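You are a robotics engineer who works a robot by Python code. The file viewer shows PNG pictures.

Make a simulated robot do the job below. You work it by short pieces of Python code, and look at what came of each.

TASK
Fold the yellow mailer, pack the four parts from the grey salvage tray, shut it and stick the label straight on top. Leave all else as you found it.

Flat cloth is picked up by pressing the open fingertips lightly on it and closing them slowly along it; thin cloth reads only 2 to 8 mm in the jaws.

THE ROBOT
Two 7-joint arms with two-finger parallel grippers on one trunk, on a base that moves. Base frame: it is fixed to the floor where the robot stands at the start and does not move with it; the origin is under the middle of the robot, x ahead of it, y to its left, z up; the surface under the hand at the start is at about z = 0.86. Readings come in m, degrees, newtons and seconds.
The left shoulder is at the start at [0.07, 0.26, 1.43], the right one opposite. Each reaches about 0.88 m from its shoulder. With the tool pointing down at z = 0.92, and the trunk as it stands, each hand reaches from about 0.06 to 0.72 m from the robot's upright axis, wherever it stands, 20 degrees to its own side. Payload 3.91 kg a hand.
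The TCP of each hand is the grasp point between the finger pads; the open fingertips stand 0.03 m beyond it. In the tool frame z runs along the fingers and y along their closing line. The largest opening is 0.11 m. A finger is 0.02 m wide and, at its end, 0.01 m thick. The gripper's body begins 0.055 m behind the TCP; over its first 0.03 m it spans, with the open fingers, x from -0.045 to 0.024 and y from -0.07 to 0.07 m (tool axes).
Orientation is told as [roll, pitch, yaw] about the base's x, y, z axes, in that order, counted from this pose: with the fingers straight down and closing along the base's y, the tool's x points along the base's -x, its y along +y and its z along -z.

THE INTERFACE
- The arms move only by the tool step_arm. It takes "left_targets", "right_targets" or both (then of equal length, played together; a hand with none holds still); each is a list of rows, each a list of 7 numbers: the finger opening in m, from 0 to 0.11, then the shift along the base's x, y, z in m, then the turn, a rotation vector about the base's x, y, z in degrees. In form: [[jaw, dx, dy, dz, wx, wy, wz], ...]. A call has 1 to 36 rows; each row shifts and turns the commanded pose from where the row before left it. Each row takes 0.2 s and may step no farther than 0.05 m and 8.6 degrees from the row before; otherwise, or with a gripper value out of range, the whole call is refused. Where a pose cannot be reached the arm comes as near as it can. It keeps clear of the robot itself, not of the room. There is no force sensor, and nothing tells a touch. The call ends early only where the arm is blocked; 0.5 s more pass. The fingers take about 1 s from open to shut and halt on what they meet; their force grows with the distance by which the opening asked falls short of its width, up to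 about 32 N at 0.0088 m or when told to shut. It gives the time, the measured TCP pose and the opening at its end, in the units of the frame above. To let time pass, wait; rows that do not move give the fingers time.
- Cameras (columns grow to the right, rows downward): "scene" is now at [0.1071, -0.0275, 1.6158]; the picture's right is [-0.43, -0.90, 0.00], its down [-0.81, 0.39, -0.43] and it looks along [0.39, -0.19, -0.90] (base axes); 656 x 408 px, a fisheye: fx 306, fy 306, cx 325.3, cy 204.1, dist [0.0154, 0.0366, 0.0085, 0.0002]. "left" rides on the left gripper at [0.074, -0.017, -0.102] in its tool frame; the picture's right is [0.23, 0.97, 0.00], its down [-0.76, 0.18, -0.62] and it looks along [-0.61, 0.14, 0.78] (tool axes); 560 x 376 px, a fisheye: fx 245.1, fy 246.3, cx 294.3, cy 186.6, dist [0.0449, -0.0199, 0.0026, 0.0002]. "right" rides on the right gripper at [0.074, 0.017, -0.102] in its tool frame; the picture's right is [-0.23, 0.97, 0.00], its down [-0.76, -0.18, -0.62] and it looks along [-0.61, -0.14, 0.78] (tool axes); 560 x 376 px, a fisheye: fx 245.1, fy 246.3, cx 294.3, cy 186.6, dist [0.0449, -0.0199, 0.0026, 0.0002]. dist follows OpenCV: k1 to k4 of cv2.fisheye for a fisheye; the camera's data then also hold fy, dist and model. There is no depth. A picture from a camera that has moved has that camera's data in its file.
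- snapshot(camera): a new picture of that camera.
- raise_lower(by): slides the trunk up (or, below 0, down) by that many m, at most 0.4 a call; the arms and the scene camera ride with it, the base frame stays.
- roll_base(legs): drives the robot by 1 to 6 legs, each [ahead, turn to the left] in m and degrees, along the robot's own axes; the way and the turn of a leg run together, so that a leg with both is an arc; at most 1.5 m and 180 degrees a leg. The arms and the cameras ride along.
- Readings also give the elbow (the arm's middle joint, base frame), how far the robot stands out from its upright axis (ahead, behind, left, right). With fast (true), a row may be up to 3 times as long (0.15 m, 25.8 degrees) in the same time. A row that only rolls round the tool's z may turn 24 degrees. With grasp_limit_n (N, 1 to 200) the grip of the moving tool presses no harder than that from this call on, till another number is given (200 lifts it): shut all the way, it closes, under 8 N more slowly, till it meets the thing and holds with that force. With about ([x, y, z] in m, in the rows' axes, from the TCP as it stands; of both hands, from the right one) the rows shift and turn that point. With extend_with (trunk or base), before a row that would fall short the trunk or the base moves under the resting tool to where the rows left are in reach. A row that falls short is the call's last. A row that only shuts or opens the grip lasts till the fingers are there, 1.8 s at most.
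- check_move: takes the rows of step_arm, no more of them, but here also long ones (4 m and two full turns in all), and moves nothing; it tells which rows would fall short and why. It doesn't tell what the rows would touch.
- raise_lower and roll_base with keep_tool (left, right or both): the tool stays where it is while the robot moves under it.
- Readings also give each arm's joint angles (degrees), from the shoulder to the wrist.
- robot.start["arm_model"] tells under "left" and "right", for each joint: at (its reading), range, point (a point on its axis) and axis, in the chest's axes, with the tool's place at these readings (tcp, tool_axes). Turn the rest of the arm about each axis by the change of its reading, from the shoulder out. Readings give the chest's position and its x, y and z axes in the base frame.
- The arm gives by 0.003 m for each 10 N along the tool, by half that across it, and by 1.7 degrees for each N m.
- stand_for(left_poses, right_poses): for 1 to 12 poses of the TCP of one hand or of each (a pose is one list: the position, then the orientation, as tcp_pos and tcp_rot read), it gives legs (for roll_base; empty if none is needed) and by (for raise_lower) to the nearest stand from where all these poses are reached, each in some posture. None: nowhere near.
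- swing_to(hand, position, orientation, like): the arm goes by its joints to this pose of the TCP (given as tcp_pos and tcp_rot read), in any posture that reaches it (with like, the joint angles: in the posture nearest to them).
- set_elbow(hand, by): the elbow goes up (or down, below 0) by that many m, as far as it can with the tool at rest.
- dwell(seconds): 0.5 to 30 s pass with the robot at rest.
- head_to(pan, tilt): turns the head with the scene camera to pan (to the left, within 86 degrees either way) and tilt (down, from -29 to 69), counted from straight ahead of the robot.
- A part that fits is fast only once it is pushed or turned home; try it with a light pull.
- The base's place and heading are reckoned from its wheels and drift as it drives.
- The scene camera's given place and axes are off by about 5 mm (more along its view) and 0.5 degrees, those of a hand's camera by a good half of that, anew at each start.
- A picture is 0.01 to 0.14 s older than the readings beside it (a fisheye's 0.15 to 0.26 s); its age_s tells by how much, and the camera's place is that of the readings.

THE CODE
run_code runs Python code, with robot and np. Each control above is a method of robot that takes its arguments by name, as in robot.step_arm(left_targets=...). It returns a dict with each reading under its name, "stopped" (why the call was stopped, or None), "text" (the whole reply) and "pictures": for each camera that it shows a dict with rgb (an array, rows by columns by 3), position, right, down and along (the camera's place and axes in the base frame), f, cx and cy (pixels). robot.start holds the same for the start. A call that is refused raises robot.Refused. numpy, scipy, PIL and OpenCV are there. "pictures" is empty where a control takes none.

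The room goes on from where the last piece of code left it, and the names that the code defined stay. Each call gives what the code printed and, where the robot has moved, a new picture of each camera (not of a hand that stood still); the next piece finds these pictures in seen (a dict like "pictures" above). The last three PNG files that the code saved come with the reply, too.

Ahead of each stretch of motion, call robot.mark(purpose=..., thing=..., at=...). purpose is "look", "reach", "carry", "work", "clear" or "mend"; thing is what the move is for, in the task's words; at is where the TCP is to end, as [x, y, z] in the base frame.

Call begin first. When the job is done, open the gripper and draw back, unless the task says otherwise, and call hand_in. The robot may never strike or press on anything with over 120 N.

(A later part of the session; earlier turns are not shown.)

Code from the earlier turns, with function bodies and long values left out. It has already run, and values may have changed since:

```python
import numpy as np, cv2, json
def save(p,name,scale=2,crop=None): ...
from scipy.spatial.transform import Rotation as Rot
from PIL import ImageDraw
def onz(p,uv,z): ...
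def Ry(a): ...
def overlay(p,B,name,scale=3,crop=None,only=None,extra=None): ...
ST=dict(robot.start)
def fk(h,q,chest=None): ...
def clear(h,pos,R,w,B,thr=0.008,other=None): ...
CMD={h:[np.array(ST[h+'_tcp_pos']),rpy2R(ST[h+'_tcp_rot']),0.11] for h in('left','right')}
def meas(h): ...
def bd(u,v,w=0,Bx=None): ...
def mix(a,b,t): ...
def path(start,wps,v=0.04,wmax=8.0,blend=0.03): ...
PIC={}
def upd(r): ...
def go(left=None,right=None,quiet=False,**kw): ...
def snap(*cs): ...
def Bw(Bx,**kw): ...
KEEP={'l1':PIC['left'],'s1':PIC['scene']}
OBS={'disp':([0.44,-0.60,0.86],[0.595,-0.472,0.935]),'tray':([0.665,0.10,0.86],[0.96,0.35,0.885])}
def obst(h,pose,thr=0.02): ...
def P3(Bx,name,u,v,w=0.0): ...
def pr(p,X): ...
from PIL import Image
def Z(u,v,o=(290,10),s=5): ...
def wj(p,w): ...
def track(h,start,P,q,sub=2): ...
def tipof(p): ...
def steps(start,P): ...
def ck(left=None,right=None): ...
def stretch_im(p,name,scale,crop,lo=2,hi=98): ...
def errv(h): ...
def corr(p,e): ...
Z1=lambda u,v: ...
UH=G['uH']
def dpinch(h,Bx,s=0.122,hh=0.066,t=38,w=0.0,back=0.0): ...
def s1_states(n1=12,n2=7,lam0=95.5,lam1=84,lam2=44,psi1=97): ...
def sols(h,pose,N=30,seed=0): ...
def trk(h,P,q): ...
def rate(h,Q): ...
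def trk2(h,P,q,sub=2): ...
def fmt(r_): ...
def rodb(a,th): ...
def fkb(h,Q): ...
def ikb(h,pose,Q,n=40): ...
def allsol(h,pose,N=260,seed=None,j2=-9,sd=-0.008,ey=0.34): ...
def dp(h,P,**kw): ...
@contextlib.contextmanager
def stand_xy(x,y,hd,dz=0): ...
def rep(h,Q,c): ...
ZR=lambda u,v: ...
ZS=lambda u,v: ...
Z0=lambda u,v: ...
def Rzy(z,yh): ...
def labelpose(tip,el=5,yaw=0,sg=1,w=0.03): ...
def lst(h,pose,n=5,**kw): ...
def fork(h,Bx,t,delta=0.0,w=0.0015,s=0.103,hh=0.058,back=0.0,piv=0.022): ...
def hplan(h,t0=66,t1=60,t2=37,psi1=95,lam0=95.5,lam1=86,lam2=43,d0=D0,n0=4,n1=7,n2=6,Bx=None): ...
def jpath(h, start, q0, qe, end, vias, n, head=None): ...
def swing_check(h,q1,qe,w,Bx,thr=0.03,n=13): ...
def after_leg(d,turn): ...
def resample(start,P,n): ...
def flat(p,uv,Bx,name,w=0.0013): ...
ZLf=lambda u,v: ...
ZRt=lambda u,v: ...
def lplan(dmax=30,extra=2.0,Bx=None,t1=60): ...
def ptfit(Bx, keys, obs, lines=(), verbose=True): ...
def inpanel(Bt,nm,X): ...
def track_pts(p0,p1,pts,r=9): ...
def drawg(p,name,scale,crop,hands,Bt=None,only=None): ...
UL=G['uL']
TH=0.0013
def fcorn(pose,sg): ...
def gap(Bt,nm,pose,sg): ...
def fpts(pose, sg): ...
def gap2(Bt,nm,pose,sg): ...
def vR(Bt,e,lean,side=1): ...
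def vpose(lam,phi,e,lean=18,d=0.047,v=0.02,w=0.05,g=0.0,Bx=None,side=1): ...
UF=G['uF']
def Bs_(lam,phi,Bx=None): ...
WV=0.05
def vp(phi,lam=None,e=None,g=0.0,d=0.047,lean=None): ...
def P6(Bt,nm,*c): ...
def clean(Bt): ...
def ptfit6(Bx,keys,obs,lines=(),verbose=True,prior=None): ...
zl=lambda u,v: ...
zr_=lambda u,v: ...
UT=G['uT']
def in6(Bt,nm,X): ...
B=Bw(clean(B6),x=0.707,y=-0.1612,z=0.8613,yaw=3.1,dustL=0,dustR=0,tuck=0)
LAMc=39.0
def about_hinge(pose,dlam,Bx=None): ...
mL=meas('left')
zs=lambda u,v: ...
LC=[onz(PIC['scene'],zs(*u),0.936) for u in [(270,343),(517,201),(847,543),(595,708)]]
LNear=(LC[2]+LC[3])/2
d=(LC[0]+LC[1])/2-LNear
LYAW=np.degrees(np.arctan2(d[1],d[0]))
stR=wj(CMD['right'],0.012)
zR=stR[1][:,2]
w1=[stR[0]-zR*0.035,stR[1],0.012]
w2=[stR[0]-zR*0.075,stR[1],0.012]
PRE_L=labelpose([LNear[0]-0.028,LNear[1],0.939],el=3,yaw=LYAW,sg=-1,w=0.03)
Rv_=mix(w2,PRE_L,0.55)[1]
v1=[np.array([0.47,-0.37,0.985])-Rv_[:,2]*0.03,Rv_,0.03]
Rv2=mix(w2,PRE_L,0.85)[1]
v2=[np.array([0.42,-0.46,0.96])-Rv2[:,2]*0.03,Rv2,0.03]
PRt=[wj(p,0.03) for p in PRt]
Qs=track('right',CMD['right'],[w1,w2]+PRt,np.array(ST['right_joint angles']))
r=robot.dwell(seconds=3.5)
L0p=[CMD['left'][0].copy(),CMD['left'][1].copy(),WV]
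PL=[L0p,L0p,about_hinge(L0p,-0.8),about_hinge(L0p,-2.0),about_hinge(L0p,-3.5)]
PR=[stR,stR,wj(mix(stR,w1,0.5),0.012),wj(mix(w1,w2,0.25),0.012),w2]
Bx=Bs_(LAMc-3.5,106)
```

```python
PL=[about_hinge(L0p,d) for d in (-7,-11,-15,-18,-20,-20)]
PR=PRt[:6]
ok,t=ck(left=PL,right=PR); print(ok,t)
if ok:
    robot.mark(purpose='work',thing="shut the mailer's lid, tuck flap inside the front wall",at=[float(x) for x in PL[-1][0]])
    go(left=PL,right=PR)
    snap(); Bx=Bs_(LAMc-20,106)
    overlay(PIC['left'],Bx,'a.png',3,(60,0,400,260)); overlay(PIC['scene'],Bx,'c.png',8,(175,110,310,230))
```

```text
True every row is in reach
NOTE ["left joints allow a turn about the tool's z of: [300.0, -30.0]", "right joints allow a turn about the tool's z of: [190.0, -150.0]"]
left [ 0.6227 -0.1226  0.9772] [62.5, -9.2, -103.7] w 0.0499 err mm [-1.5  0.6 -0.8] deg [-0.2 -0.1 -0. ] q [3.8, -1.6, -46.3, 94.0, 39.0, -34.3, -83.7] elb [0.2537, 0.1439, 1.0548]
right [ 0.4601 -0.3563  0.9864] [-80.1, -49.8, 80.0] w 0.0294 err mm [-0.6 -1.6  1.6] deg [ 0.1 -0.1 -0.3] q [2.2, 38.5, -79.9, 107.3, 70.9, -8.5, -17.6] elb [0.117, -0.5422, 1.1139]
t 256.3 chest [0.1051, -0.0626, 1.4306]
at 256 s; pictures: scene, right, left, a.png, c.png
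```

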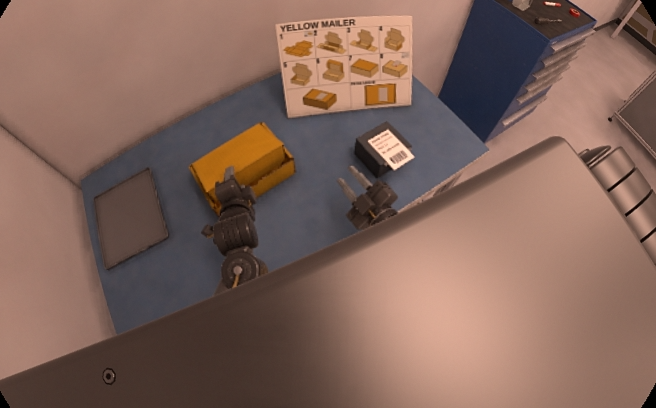

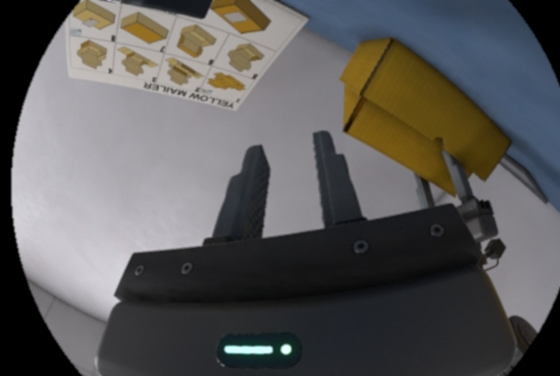

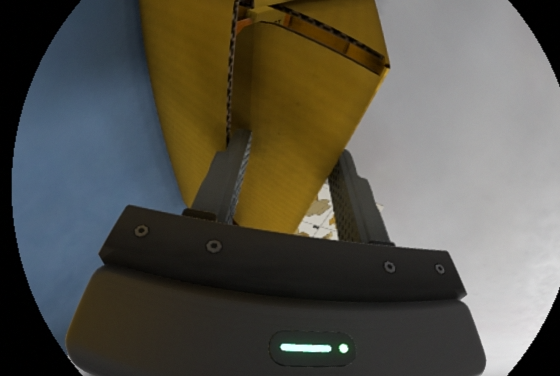

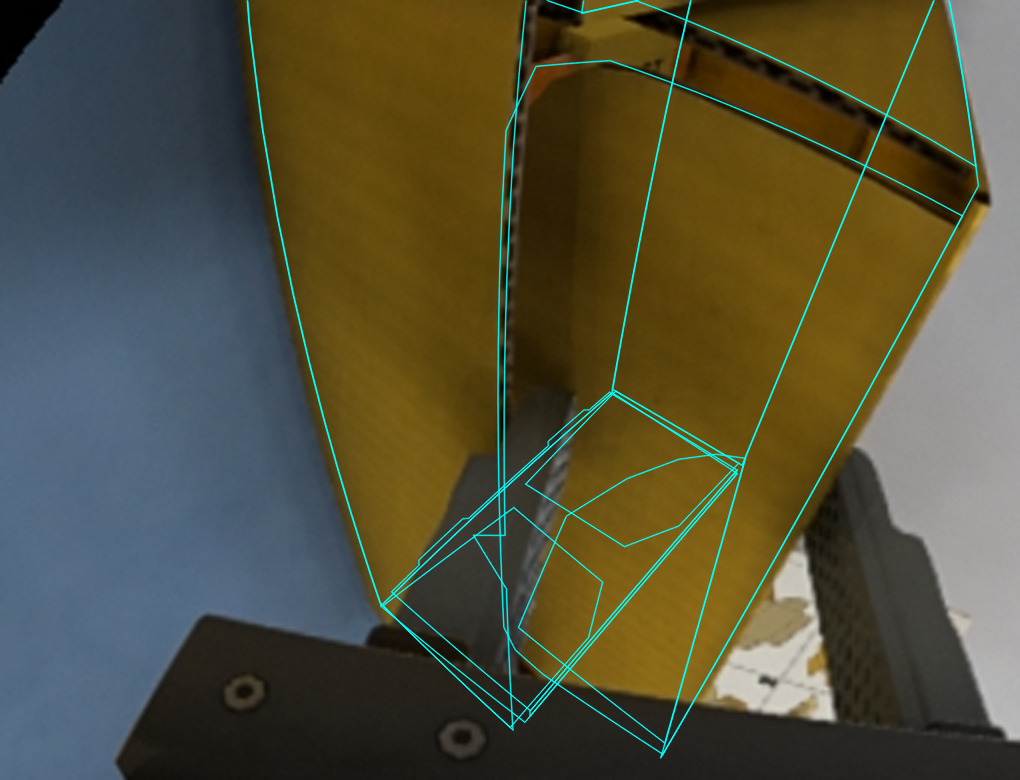

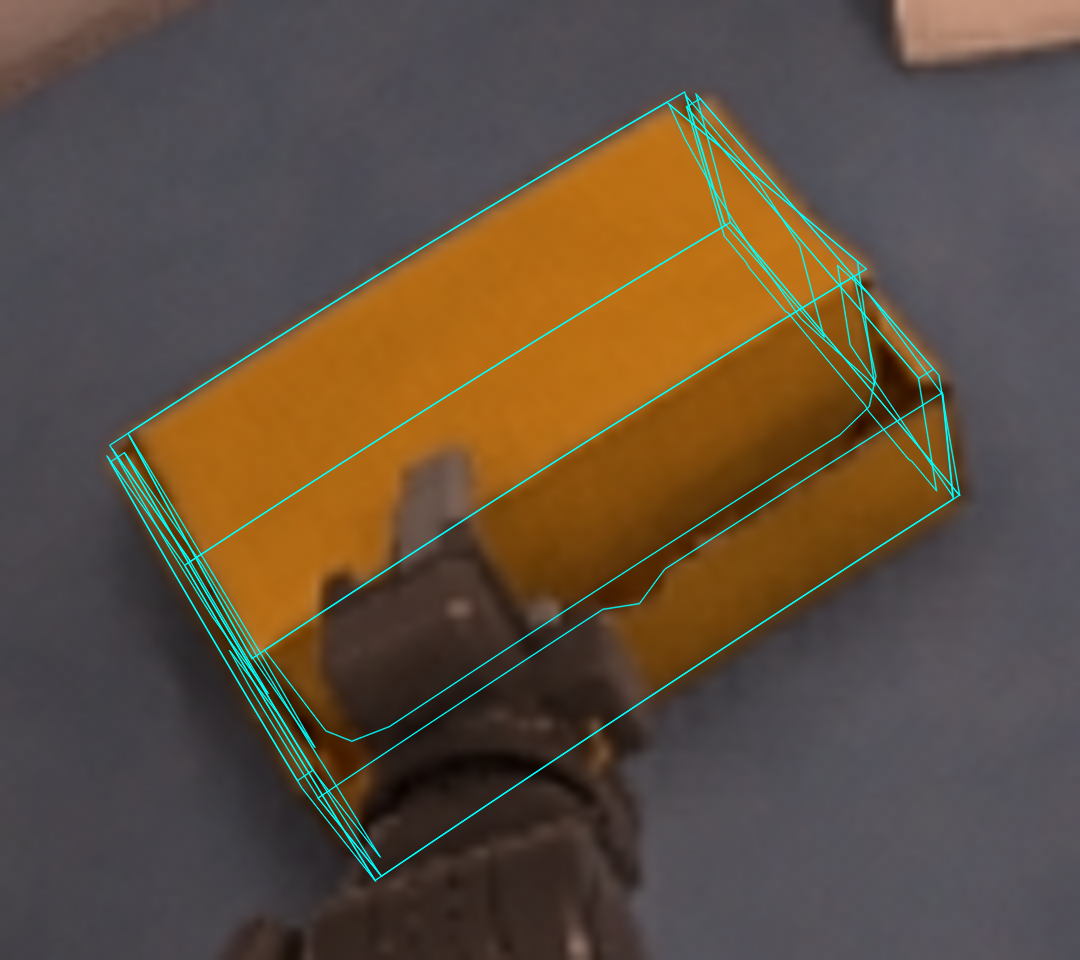

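```python
B=Bw(B,y=-0.163,x=0.7062,yaw=2.7)
mL=meas('left'); Bx=Bs_(19.5,106)
cF=mL[0]+mL[1]@np.array([0,WV/2,0.03]); f=inpanel(Bx,'lid',cF); print('far tip s',UL-f[0],f[1],'gap',gap2(Bx,'lid',mL,1))
def tuck_phi(lam):
    # tuck's tip against the front wall's inner face
    for phi in np.arange(106,70,-0.5):
        if inpanel(Bs_(lam,phi),'front',P3(Bs_(lam,phi),'tuck',UT,0,0))[2]<0.0026: return phi
    return 70
def lpose(lam,e,lean,ds,v,w=WV,g=0.0):
    Bt=Bs_(lam,90); R=vR(Bt,e,lean,1); X=P3(Bt,'lid',UL-ds,v,-TH); n=P3(Bt,'lid',UL,v,-1)-P3(Bt,'lid',UL,v,0)
    pose=[X-R@np.array([0,w/2,0.03]),R,w]; pose[0]=pose[0]+n*(g-gap2(Bt,'lid',pose,1)); return pose
ds0=UL-f[0]; v0=f[1]
sched=[(19.2,36),(18.5,43),(17,50),(14,56),(10,59),(6,60),(2.5,60),(0,60),(-1.2,60)]
PP=[lpose(l,e,19,ds0+0.003*min(1,i/3),v0) for i,(l,e) in enumerate(sched)]
for (l,e),p in zip(sched,PP): ph=tuck_phi(l); print(l,e,ph,tipof(p).round(3),clear('left',*p,Bs_(l,ph),0.012))
Qs=track('left',CMD['left'],PP,np.array(ST['left_joint angles'])); print(Qs.round()); print(steps(CMD['left'],PP),errv('left'))
print(ck(left=PP))
```

```text
far tip s 0.018345422647424503 0.034792594076316935 gap -0.0006839875064335175
19.2 36 93.0 [ 0.645 -0.131  0.965] [('tip-', 'front', 4.6), ('tip+', 'lid', 1.9), ('tip+', 'tuck', 7.4), ('tip-', 'tuck', -2.6)]
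18.5 43 93.0 [ 0.644 -0.131  0.966] [('tip-', 'front', 4.1), ('tip+', 'lid', 2.2), ('tip+', 'tuck', 10.4), ('tip-', 'tuck', 1.2)]
17 50 92.5 [ 0.641 -0.131  0.965] [('tip-', 'front', 3.0), ('tip+', 'lid', 1.8), ('tip-', 'tuck', 6.2)]
14 56 92.0 [ 0.639 -0.131  0.96 ] [('tip-', 'front', 4.0), ('tip+', 'lid', 1.8), ('tip-', 'tuck', 11.1)]
10 59 90.5 [ 0.636 -0.131  0.953] [('tip-', 'front', 2.4), ('tip+', 'lid', 1.9)]
6 60 88.5 [ 0.634 -0.132  0.944] [('tip-', 'front', 5.2), ('tip+', 'lid', 1.9)]
2.5 60 86.5 [ 0.634 -0.132  0.936] [('tip-', 'front', 6.7), ('tip+', 'lid', 1.9)]
0 60 84.5 [ 0.633 -0.132  0.93 ] [('tip-', 'front', 7.6), ('tip+', 'lid', 2.0)]
-1.2 60 83.5 [ 0.633 -0.132  0.927] [('tip-', 'front', 7.8), ('tip+', 'lid', 2.0)]
[[  5.  -1. -46.  97.  38. -45. -82.]
 [  8.  -1. -45.  99.  37. -55. -80.]
 [  9.  -2. -42.  99.  32. -64. -76.]
 [ 10.  -3. -38.  99.  25. -70. -72.]
 [  9.  -4. -35.  98.  20. -72. -69.]
 [  9.  -4. -34.  97.  16. -72. -67.]
 [  9.  -4. -34.  96.  14. -71. -64.]
 [  9.  -3. -34.  95.  12. -70. -61.]
 [  9.  -2. -35.  95.  11. -69. -59.]]
(np.float64(0.0085), np.float64(7.01)) [-0.0015  0.0006 -0.0008]
(True, 'every row is in reach')
at 256 s; pictures: scene
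```

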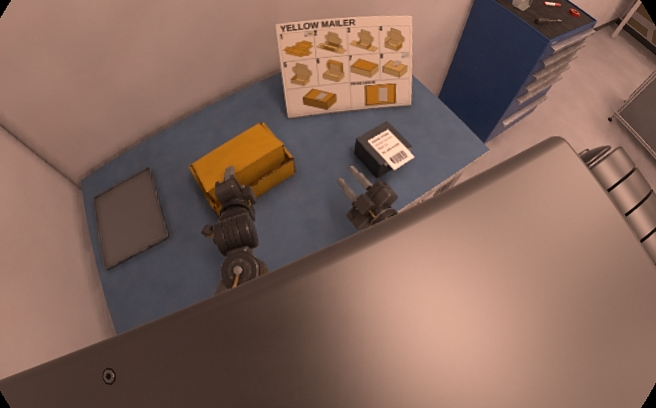

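```python
sched=[(19.5,36,WV),(19.5,43,WV),(19,50,WV),(17.5,56.5,WV),(14,61,0.058),(9.5,62,0.058),(5,62,0.058),(1.8,62,0.058),(-0.2,62,0.058),(-1.0,62,0.058)]
eL=np.array([-0.001,0.0005,0.0])
PP=[corr(lpose(l,e,19,ds0+0.001,v0,w),eL) for (l,e,w) in sched]
print([min([x[2] for x in clear('left',*p,Bs_(s[0],tuck_phi(s[0])),0.02) if x[1]=='front']+[99]) for s,p in zip(sched,PP)])
PR=PRt[6:]; PR=PR+[PR[-1]]*(len(PP)-len(PR))
ok,t=ck(left=PP,right=PR); print(ok,t,steps(CMD['left'],PP))
if ok:
    robot.mark(purpose='work',thing="press the mailer's lid shut",at=[float(x) for x in PP[-1][0]])
    go(left=PP+[PP[-1]],right=PR+[PR[-1]])
    snap(); Bx=Bs_(-1.0,84)
    overlay(PIC['left'],Bx,'a.png',3,(60,0,460,260)); overlay(PIC['scene'],Bx,'c.png',8,(175,110,310,230))
```

```text
[6.2, 6.9, 7.7, 10.7, 10.9, 12.3, 14.7, 15.9, 16.5, 16.8]
True every row is in reach (np.float64(0.0105), np.float64(7.01))
NOTE ["left joints allow a turn about the tool's z of: [270.0, 0.0]", "right joints allow a turn about the tool's z of: [270.0, -140.0]"]
left [ 0.6143 -0.124   0.9526] [29.8, -16.8, -96.4] w 0.058 err mm [-0.1 -0.7  0.7] deg [-0.1 -0.4  0.2] q [7.1, -7.2, -30.5, 95.1, 17.6, -70.3, -71.0] elb [0.2779, 0.1112, 1.0631]
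right [ 0.3899 -0.5325  0.9407] [-87.3, -0.3, 89.7] w 0.0294 err mm [ 0.8 -2.9  0.1] deg [ 0.3 -0.3 -0. ] q [-9.0, 51.5, -68.8, 84.9, 69.3, 12.6, -34.3] elb [0.0602, -0.6006, 1.1733]
t 258.5 chest [0.1061, -0.0616, 1.4299]
at 259 s; pictures: scene, right, left, a.png, c.png
```

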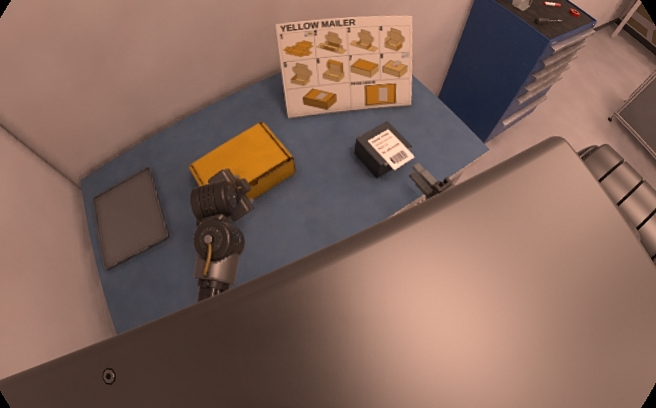

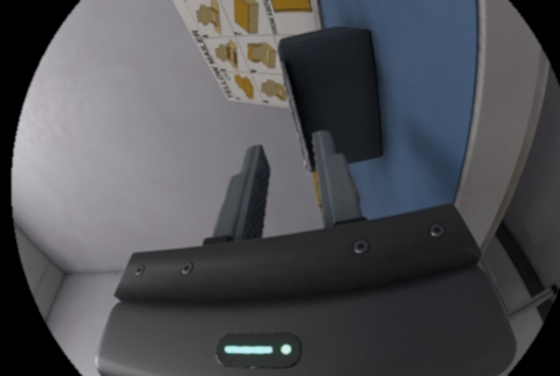

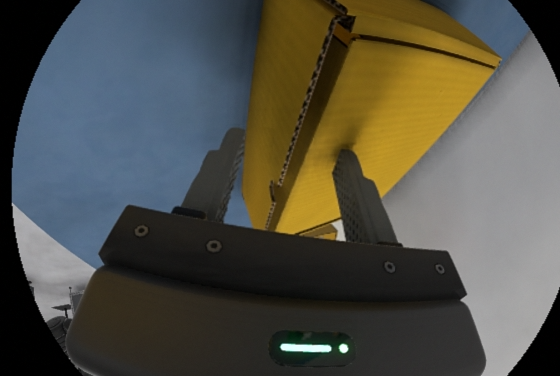

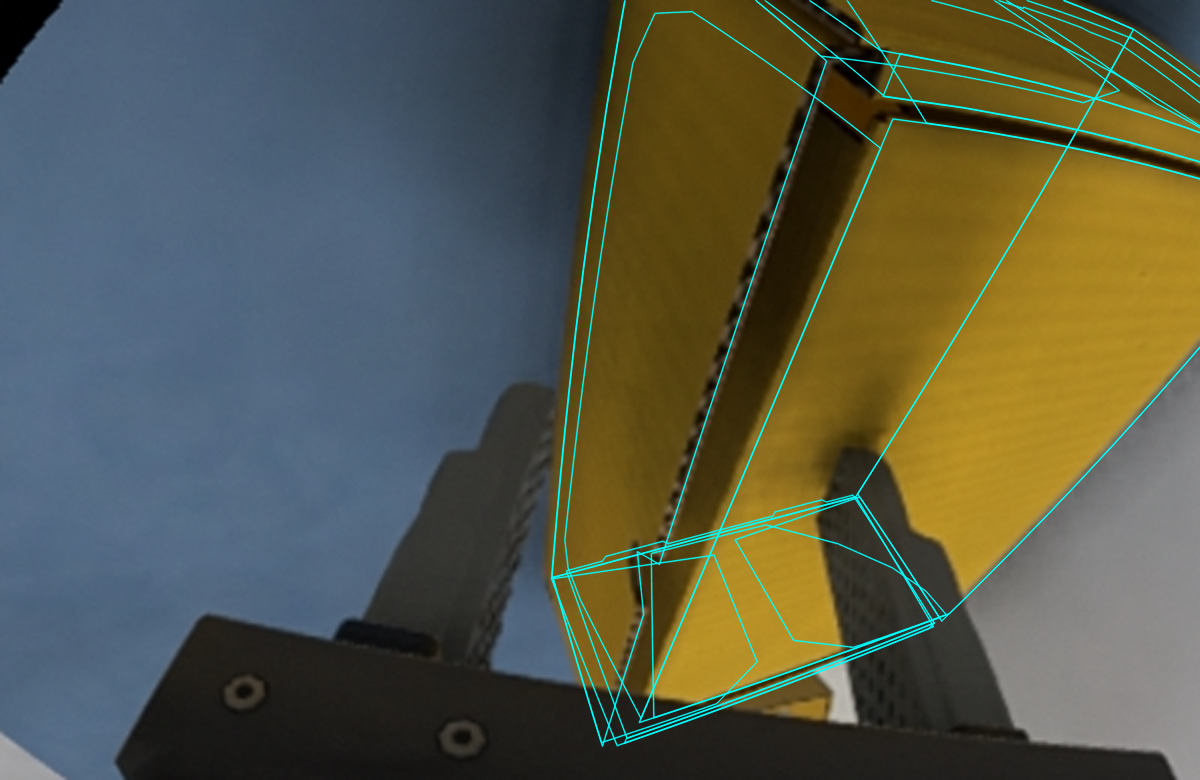

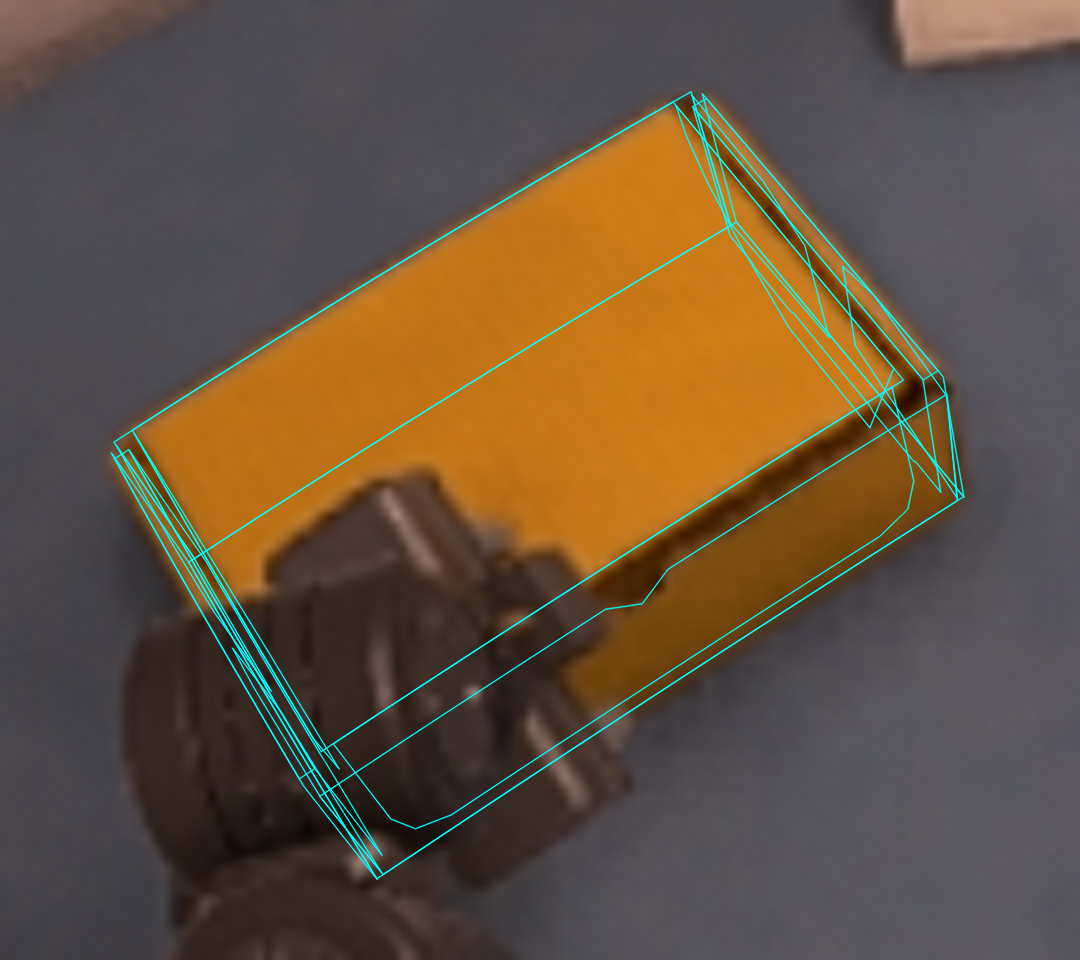

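```python
for c in PIC: KEEP['lb_'+c]=PIC[c]
stretch_im(PIC['right'],'a.png',6,(235,15,395,215),1,99.5)
p=PIC['right']; im=Image.open('a.png').convert('RGB'); d=ImageDraw.Draw(im)
for z,col in ((0.936,(255,0,0)),):
    C=[np.array([x,y,z]) for x,y in ((0.564,-0.492),(0.565,-0.568),(0.449,-0.568),(0.448,-0.491))]
    for i in range(4):
        U_=[tuple((np.ravel(pr(p,C[i]+(C[(i+1)%4]-C[i])*t))+0.5-np.array([235,15]))*6) for t in np.linspace(0,1,9)]; d.line(U_,fill=col)
im.save('b.png'); print(p['position'])
```

```text
[ 0.2887 -0.6056  0.9273]
at 259 s; pictures: a.png, b.png
```

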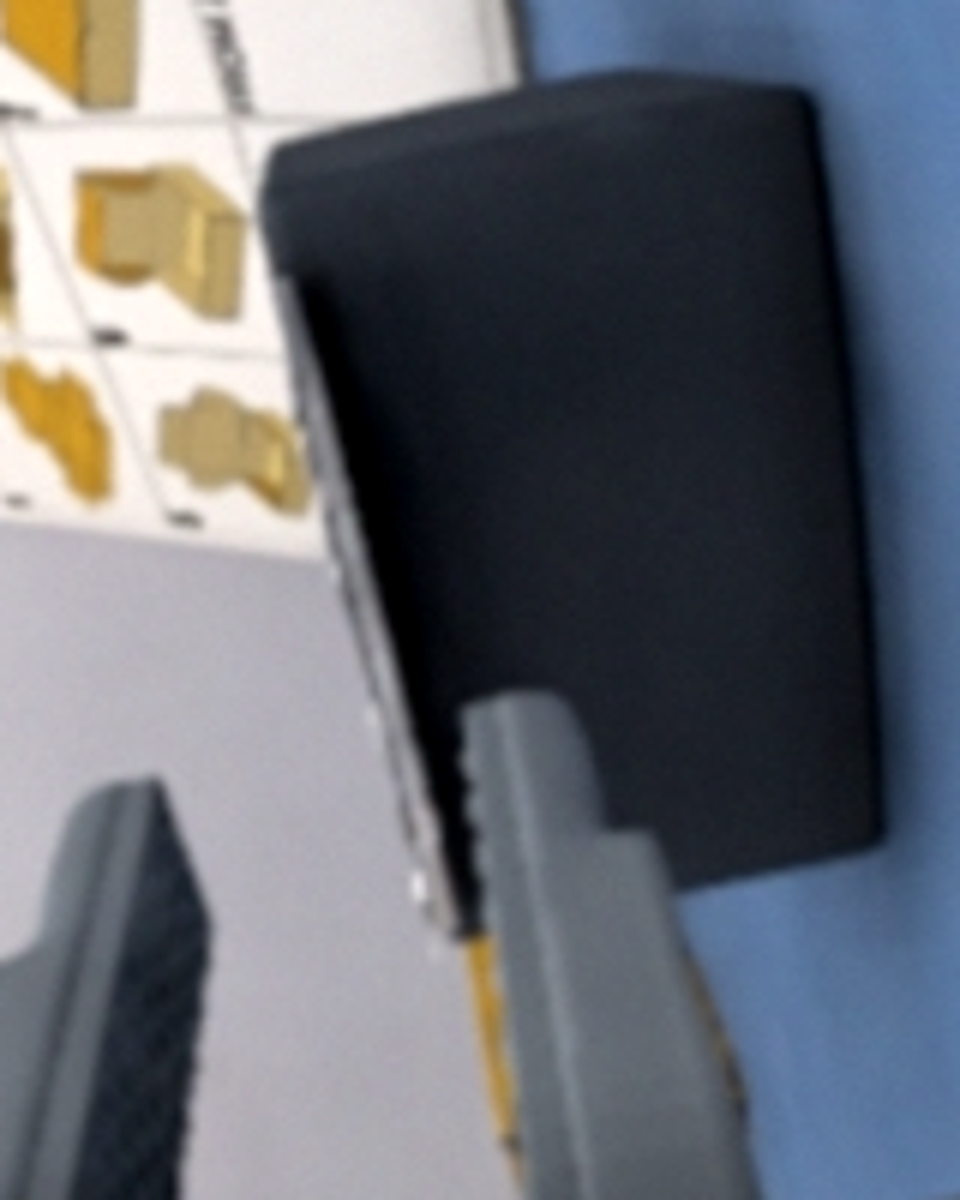

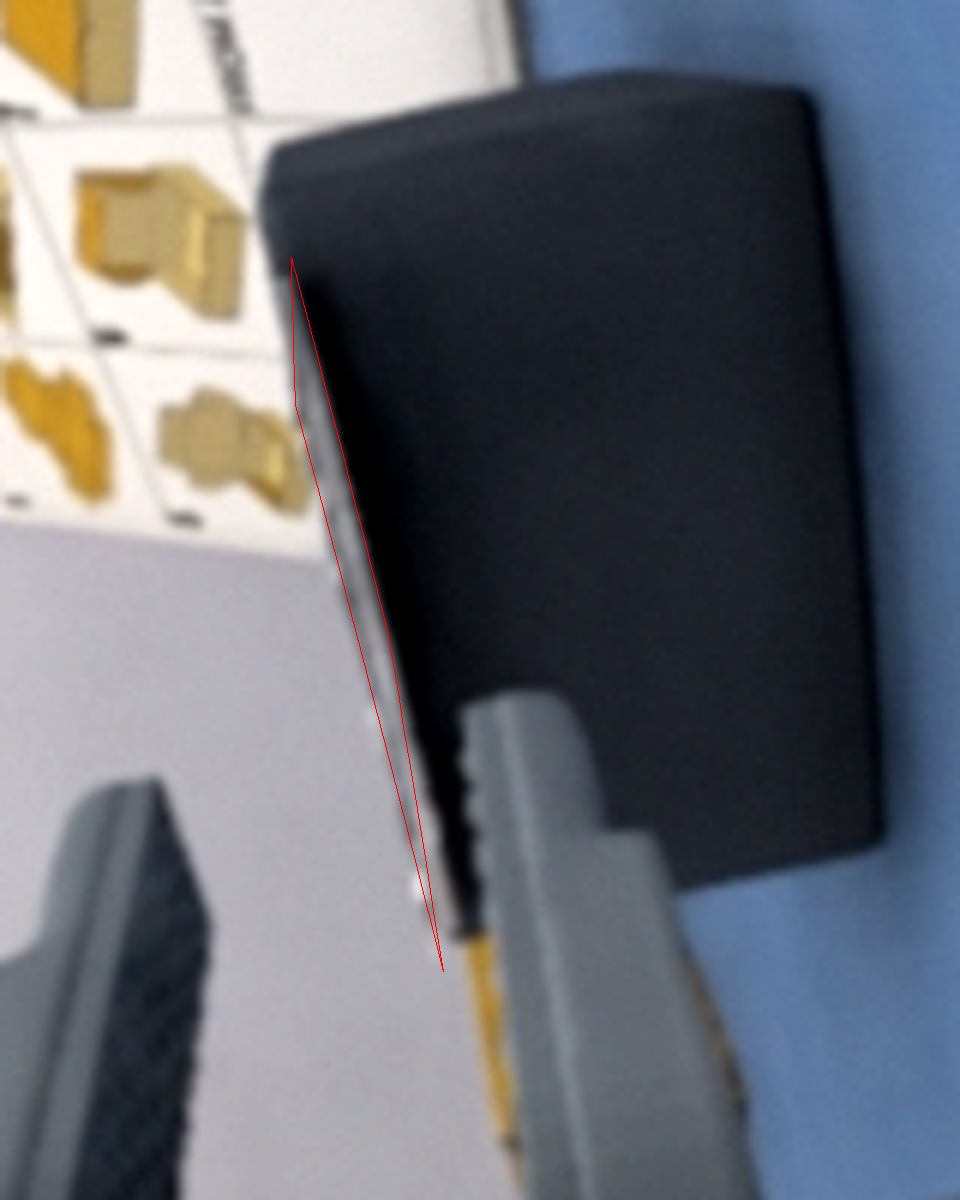

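```python
eR=errv('right'); print(eR)
GL=corr(labelpose([0.465,-0.530,0.9368],el=1.5,yaw=-0.2,sg=-1,w=0.03),eR*np.array([1,0.9,0.5]))
P=resample(CMD['right'],[GL],3); P=[wj(p,w) for p,w in zip(P,(0.024,0.016,0.016))]+[wj(GL,0.016),wj(GL,0.0)]
ok,t=ck(right=P); print(ok,t)
if ok:
    robot.mark(purpose='reach',thing='the label on its dispenser',at=[float(x) for x in GL[0]])
    go(right=P,grasp_limit_n=200); print(tipof(meas('right')))
    snap(); save(PIC['scene'],'a.png',10,(345,112,450,205)); stretch_im(PIC['right'],'b.png',4,(200,0,440,250),1,99.5)
```

```text
[ 0.0008 -0.0029  0.0001]
True every row is in reach
NOTE ["right joints allow a turn about the tool's z of: [280.0, -140.0]"]
left [ 0.6145 -0.124   0.9526] [29.7, -16.8, -96.4] w 0.0578 err mm [ 0.1 -0.7  0.7] deg [-0.1 -0.3  0.2] q [7.2, -7.2, -30.5, 95.1, 17.6, -70.3, -71.0] elb [0.2779, 0.1112, 1.0631]
right [ 0.4358 -0.5287  0.9386] [-88.5, -0.1, 89.8] w 0.0 err mm [ 1.6 -1.4  1.1] deg [ 0.1 -0.  -0. ] q [-4.2, 48.9, -67.5, 82.2, 65.0, 11.7, -34.6] elb [0.0849, -0.5912, 1.1588]
t 260.1 chest [0.1064, -0.0616, 1.4299]
[ 0.4658 -0.5288  0.9378]
at 260 s; pictures: scene, right, a.png, b.png
```

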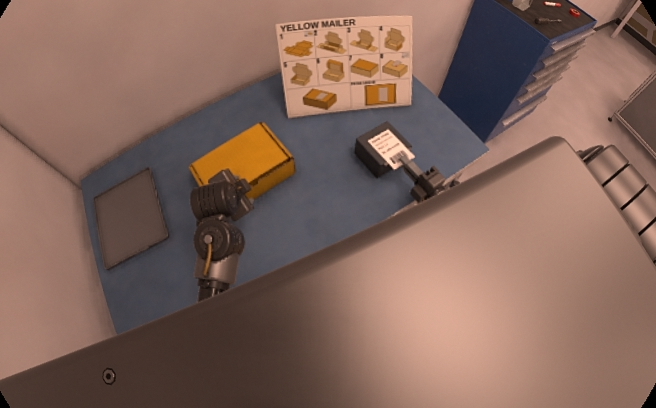

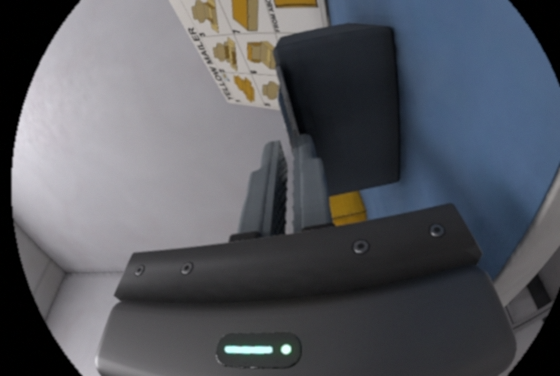

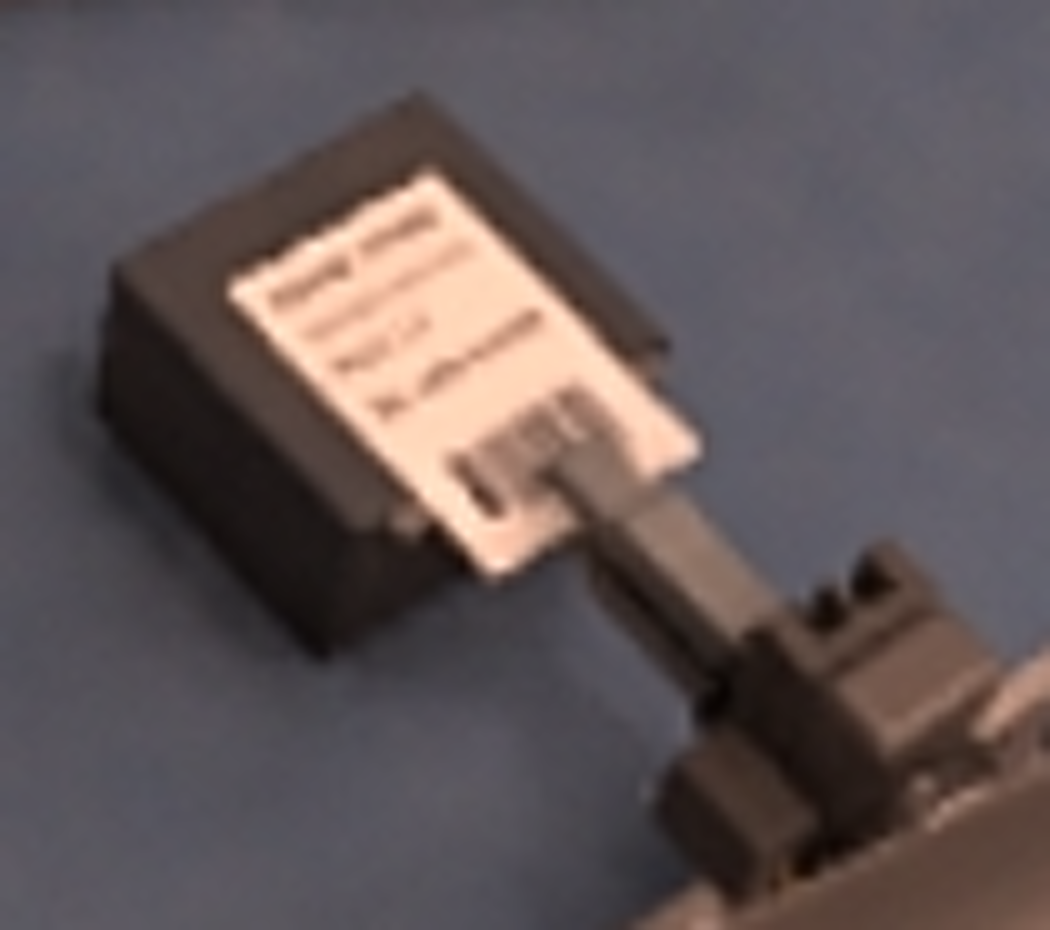

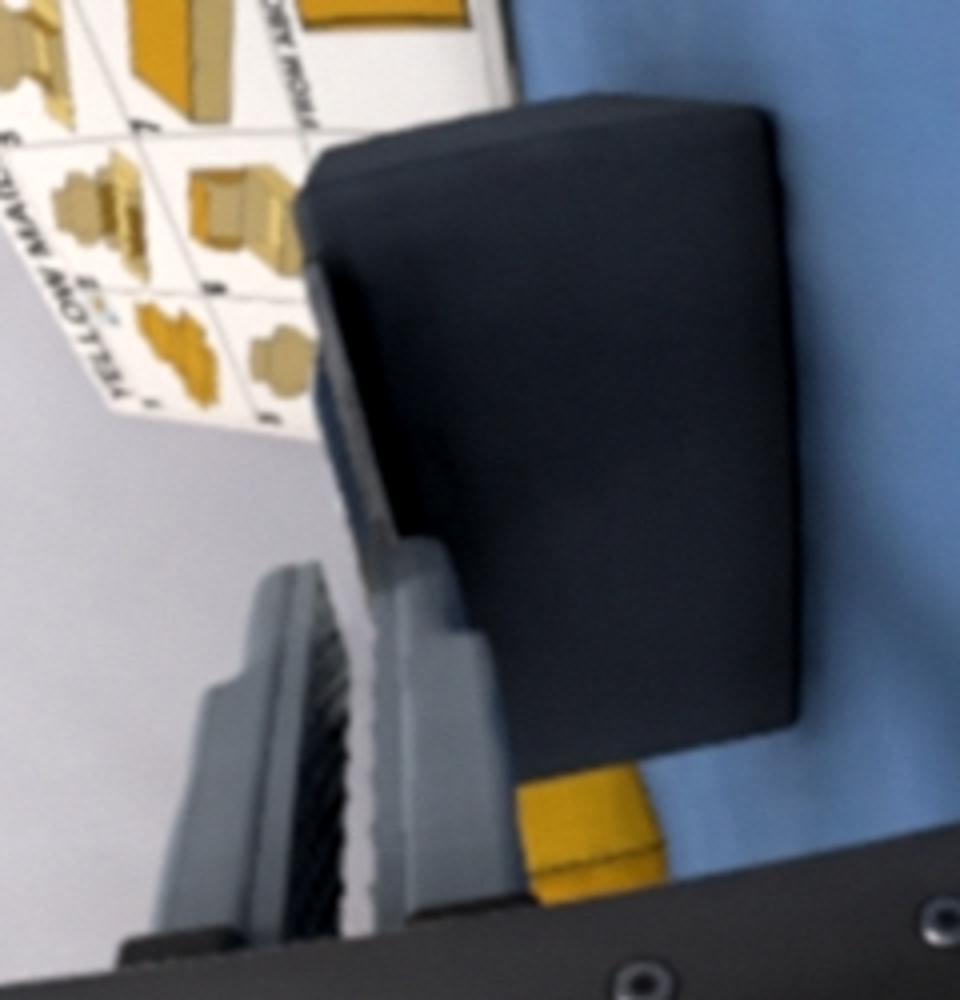

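```python
import inspect
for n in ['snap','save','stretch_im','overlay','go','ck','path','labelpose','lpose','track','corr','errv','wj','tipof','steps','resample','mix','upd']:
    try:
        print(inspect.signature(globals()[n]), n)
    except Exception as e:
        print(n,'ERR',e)
snap()
print(PIC.keys())
save(PIC['scene'],'s.png',2)
save(PIC['right'],'r.png',2)
save(PIC['left'],'l.png',2)
print(CMD)
```

```text
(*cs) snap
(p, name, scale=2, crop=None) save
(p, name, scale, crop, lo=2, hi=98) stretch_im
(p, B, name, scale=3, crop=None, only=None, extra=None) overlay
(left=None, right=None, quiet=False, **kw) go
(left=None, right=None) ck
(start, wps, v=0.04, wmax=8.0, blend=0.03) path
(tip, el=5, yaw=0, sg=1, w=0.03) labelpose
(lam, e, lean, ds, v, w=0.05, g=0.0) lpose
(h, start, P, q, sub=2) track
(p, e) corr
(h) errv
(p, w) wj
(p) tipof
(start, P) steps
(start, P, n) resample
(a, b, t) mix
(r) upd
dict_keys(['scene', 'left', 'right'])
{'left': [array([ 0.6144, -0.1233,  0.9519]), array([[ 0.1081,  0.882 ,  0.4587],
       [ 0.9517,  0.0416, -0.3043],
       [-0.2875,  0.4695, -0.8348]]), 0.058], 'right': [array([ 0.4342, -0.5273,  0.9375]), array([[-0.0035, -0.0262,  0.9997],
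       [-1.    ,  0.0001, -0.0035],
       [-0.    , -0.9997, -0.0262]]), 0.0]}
at 260 s; pictures: s.png, r.png, l.png
```

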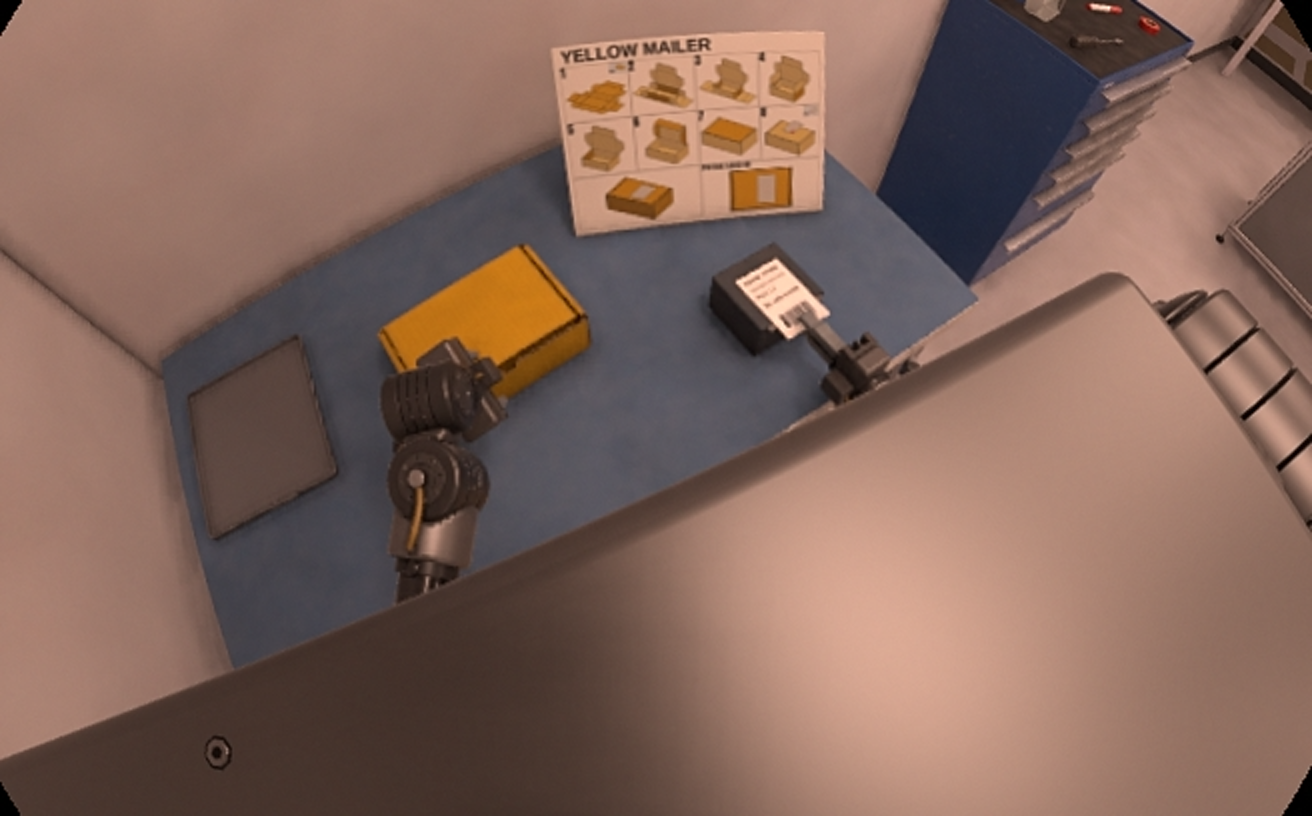

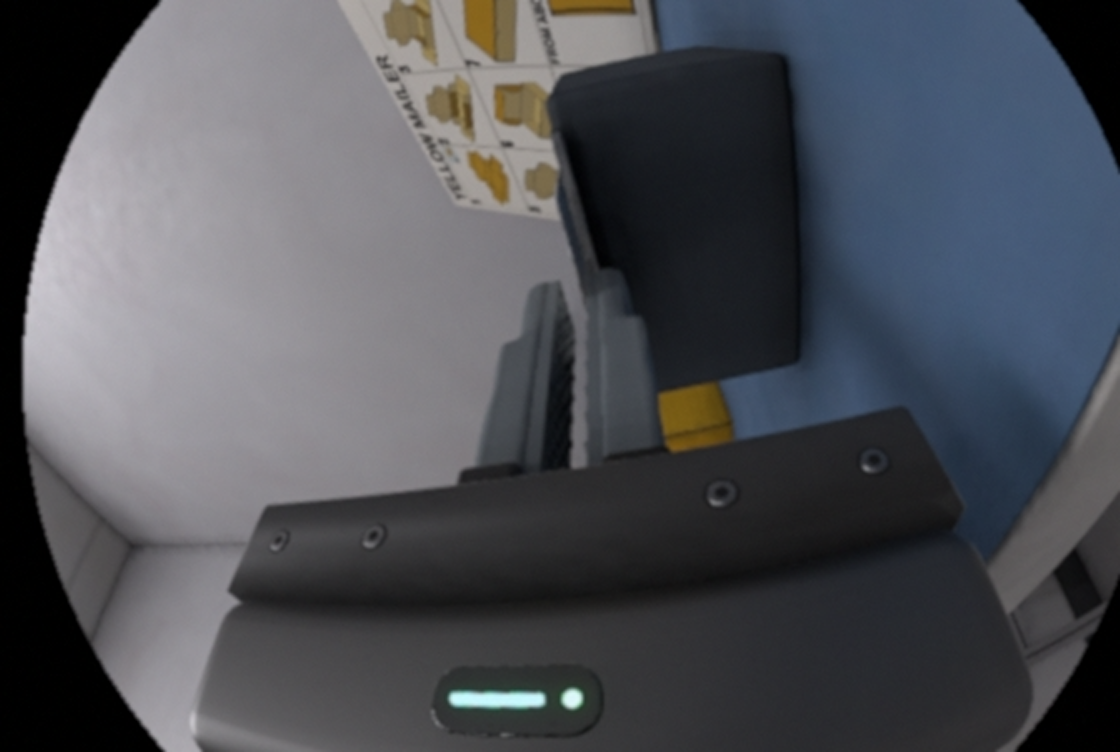

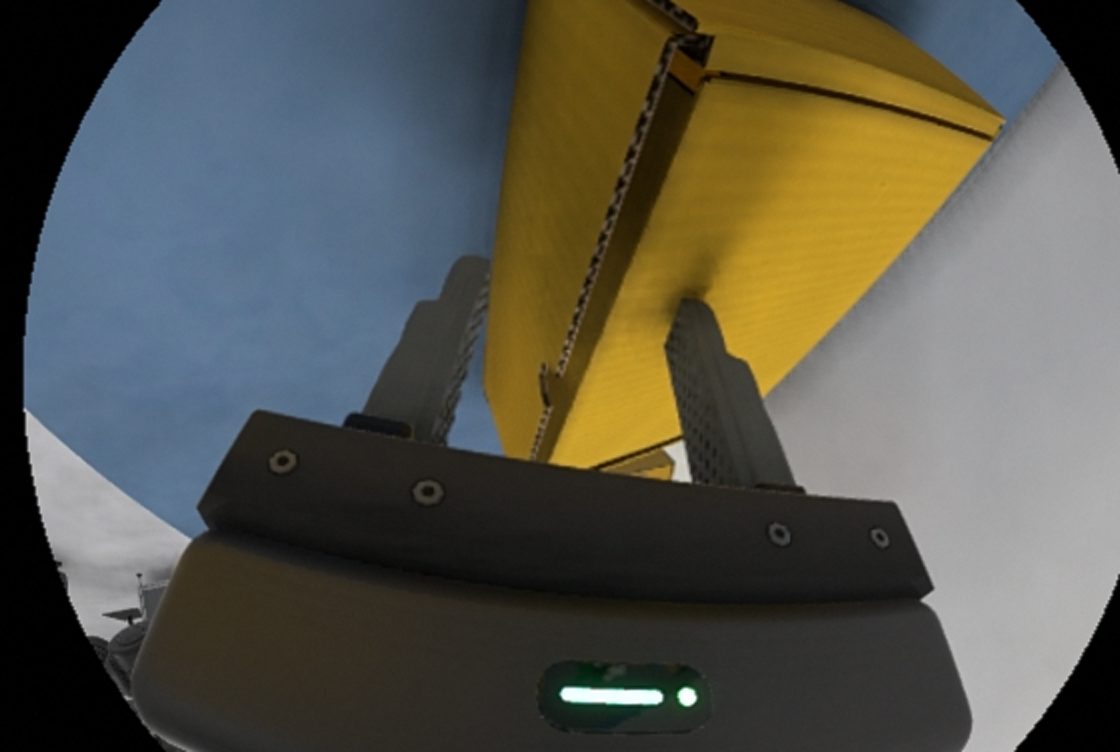

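```python
print({k:(v if not hasattr(v,'shape') else v) for k,v in ST.items() if k not in ('pictures','text','arm_model')} if isinstance(ST,dict) else ST)
print(labelpose([0.4658,-0.5288,0.9378],1.5,-0.2,-1,0.0))
print(tipof(CMD['right']), errv('right'), errv('left'))
```

```text
{'stopped': None, 't': 260.1, 'left_tcp_pos': [0.6145, -0.124, 0.9526], 'left_tcp_rot': [29.7, -16.8, -96.4], 'left_gripper_width': 0.0578, 'left_joint angles': [7.2, -7.2, -30.5, 95.1, 17.6, -70.3, -71.0], 'left_elbow': [0.2779, 0.1112, 1.0631], 'right_tcp_pos': [0.4358, -0.5287, 0.9386], 'right_tcp_rot': [-88.5, -0.1, 89.8], 'right_gripper_width': 0.0, 'right_joint angles': [-4.2, 48.9, -67.5, 82.2, 65.0, 11.7, -34.6], 'right_elbow': [0.0849, -0.5912, 1.1588], 'trunk travel left (down, up)': [-0.939, 0.001], 'robot x, y, heading': [0.106, -0.0586, -9.2], 'stands out': [0.562, 0.284, 0.323, 0.605], 'chest position': [0.1064, -0.0616, 1.4299], 'chest axes': [[0.9877, -0.1565, 0.0002], [0.1565, 0.9877, 0.0003], [-0.0002, -0.0003, 1.0]], 'head pan, tilt': [-25.7, 64.4], 'taken': '', "left joints allow a turn about the tool's z of": [270.0, 0.0], "right joints allow a turn about the tool's z of": [280.0, -140.0], 'stopped in row 1 (left hand)': 'the arm was blocked; the commanded pose is now the measured one', 'left hand out of reach, approached as far as the arm can': "row 14 (row 14: the arm would meet the robot's body; short by 0.032 m and 4.0 degrees)"}
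[array([ 0.4358, -0.5287,  0.9386]), array([[-0.0035, -0.0262,  0.9997],
       [-1.    ,  0.0001, -0.0035],
       [-0.    , -0.9997, -0.0262]]), 0.0]
[ 0.4642 -0.5274  0.9367] [ 0.0016 -0.0014  0.0011] [ 0.0001 -0.0007  0.0007]
at 260 s; pictures: none, as the robot has not moved
```

```python
eR=errv('right').copy()
t0=np.array([0.4658,-0.5288,0.9378])
p1=corr(labelpose(t0+[-0.022,0,0.008],1.5,-0.2,-1,0.0),eR)
P=[CMD['right']]+path(CMD['right'],[p1],v=0.006)
ok,tx=ck(right=P);print(ok,len(P),tx[:300])
if ok:
    robot.mark(purpose='carry',thing='label',at=[float(x) for x in p1[0]])
    go(right=P)
    snap()
    KEEP['lab1']={k:PIC[k] for k in PIC}
    save(PIC['scene'],'s.png',5,(330,100,470,220))
    save(PIC['right'],'r.png',2)
```

```text
True 5 every row is in reach
NOTE ["right joints allow a turn about the tool's z of: [270.0, -140.0]"]
left [ 0.6145 -0.124   0.9523] [29.8, -16.8, -96.3] w 0.0583 err mm [ 0.1 -0.7  0.4] deg [-0.1 -0.4  0.3] q [7.2, -7.1, -30.6, 95.0, 17.7, -70.2, -70.9] elb [0.2779, 0.1112, 1.0631]
right [ 0.4114 -0.5284  0.947 ] [-88.5, -0.1, 89.7] w 0.0 err mm [-0.8 -1.1  1.5] deg [ 0.1 -0.  -0.1] q [-7.2, 50.9, -67.7, 85.5, 67.4, 12.1, -35.6] elb [0.0677, -0.5972, 1.1688]
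t 261.4 chest [0.1064, -0.0614, 1.4299]
at 261 s; pictures: scene, right, s.png, r.png
```

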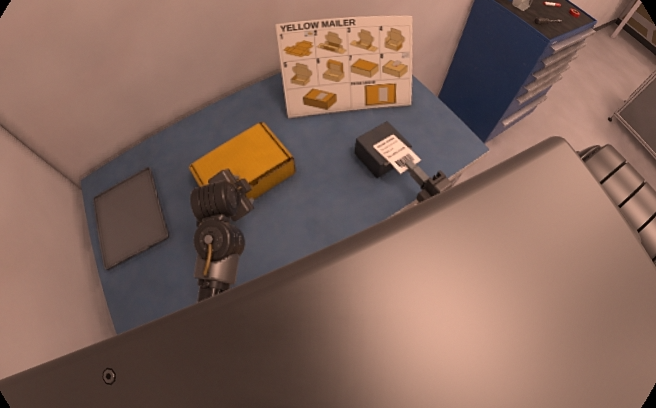

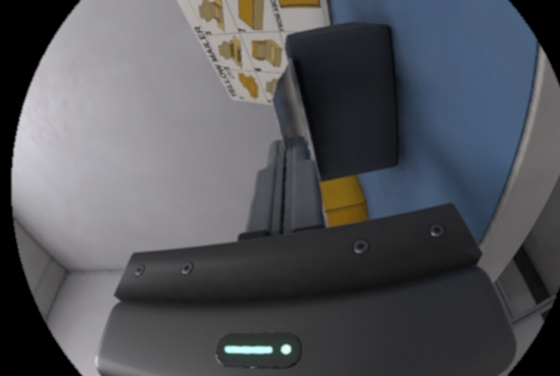

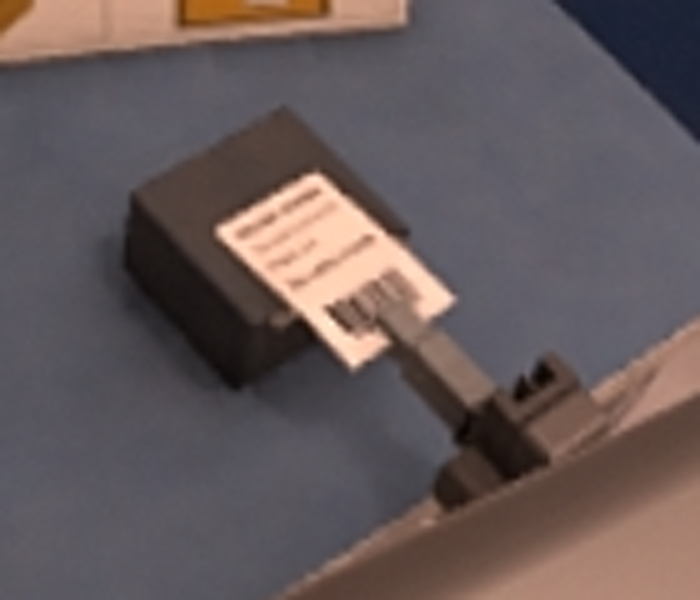

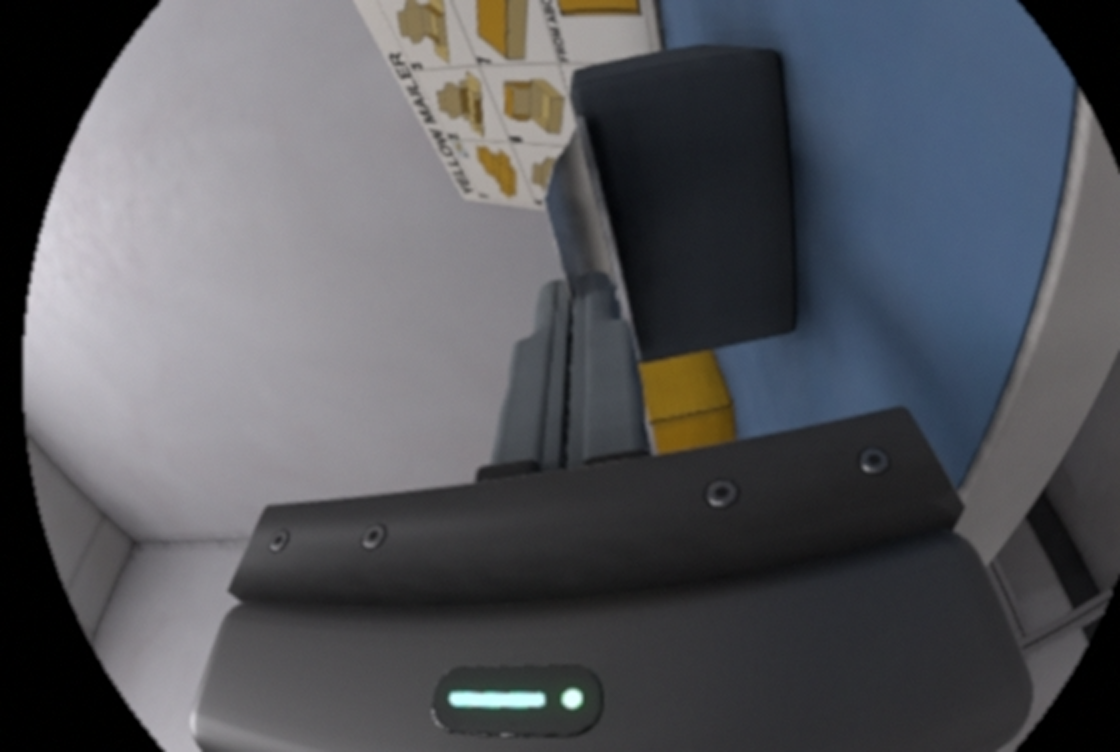

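```python
stretch_im(PIC['right'],'r.png',6,(240,20,360,200),1,99)
stretch_im(PIC['scene'],'s.png',10,(350,115,440,195),1,99.5)
```

```text
at 261 s; pictures: r.png, s.png
```

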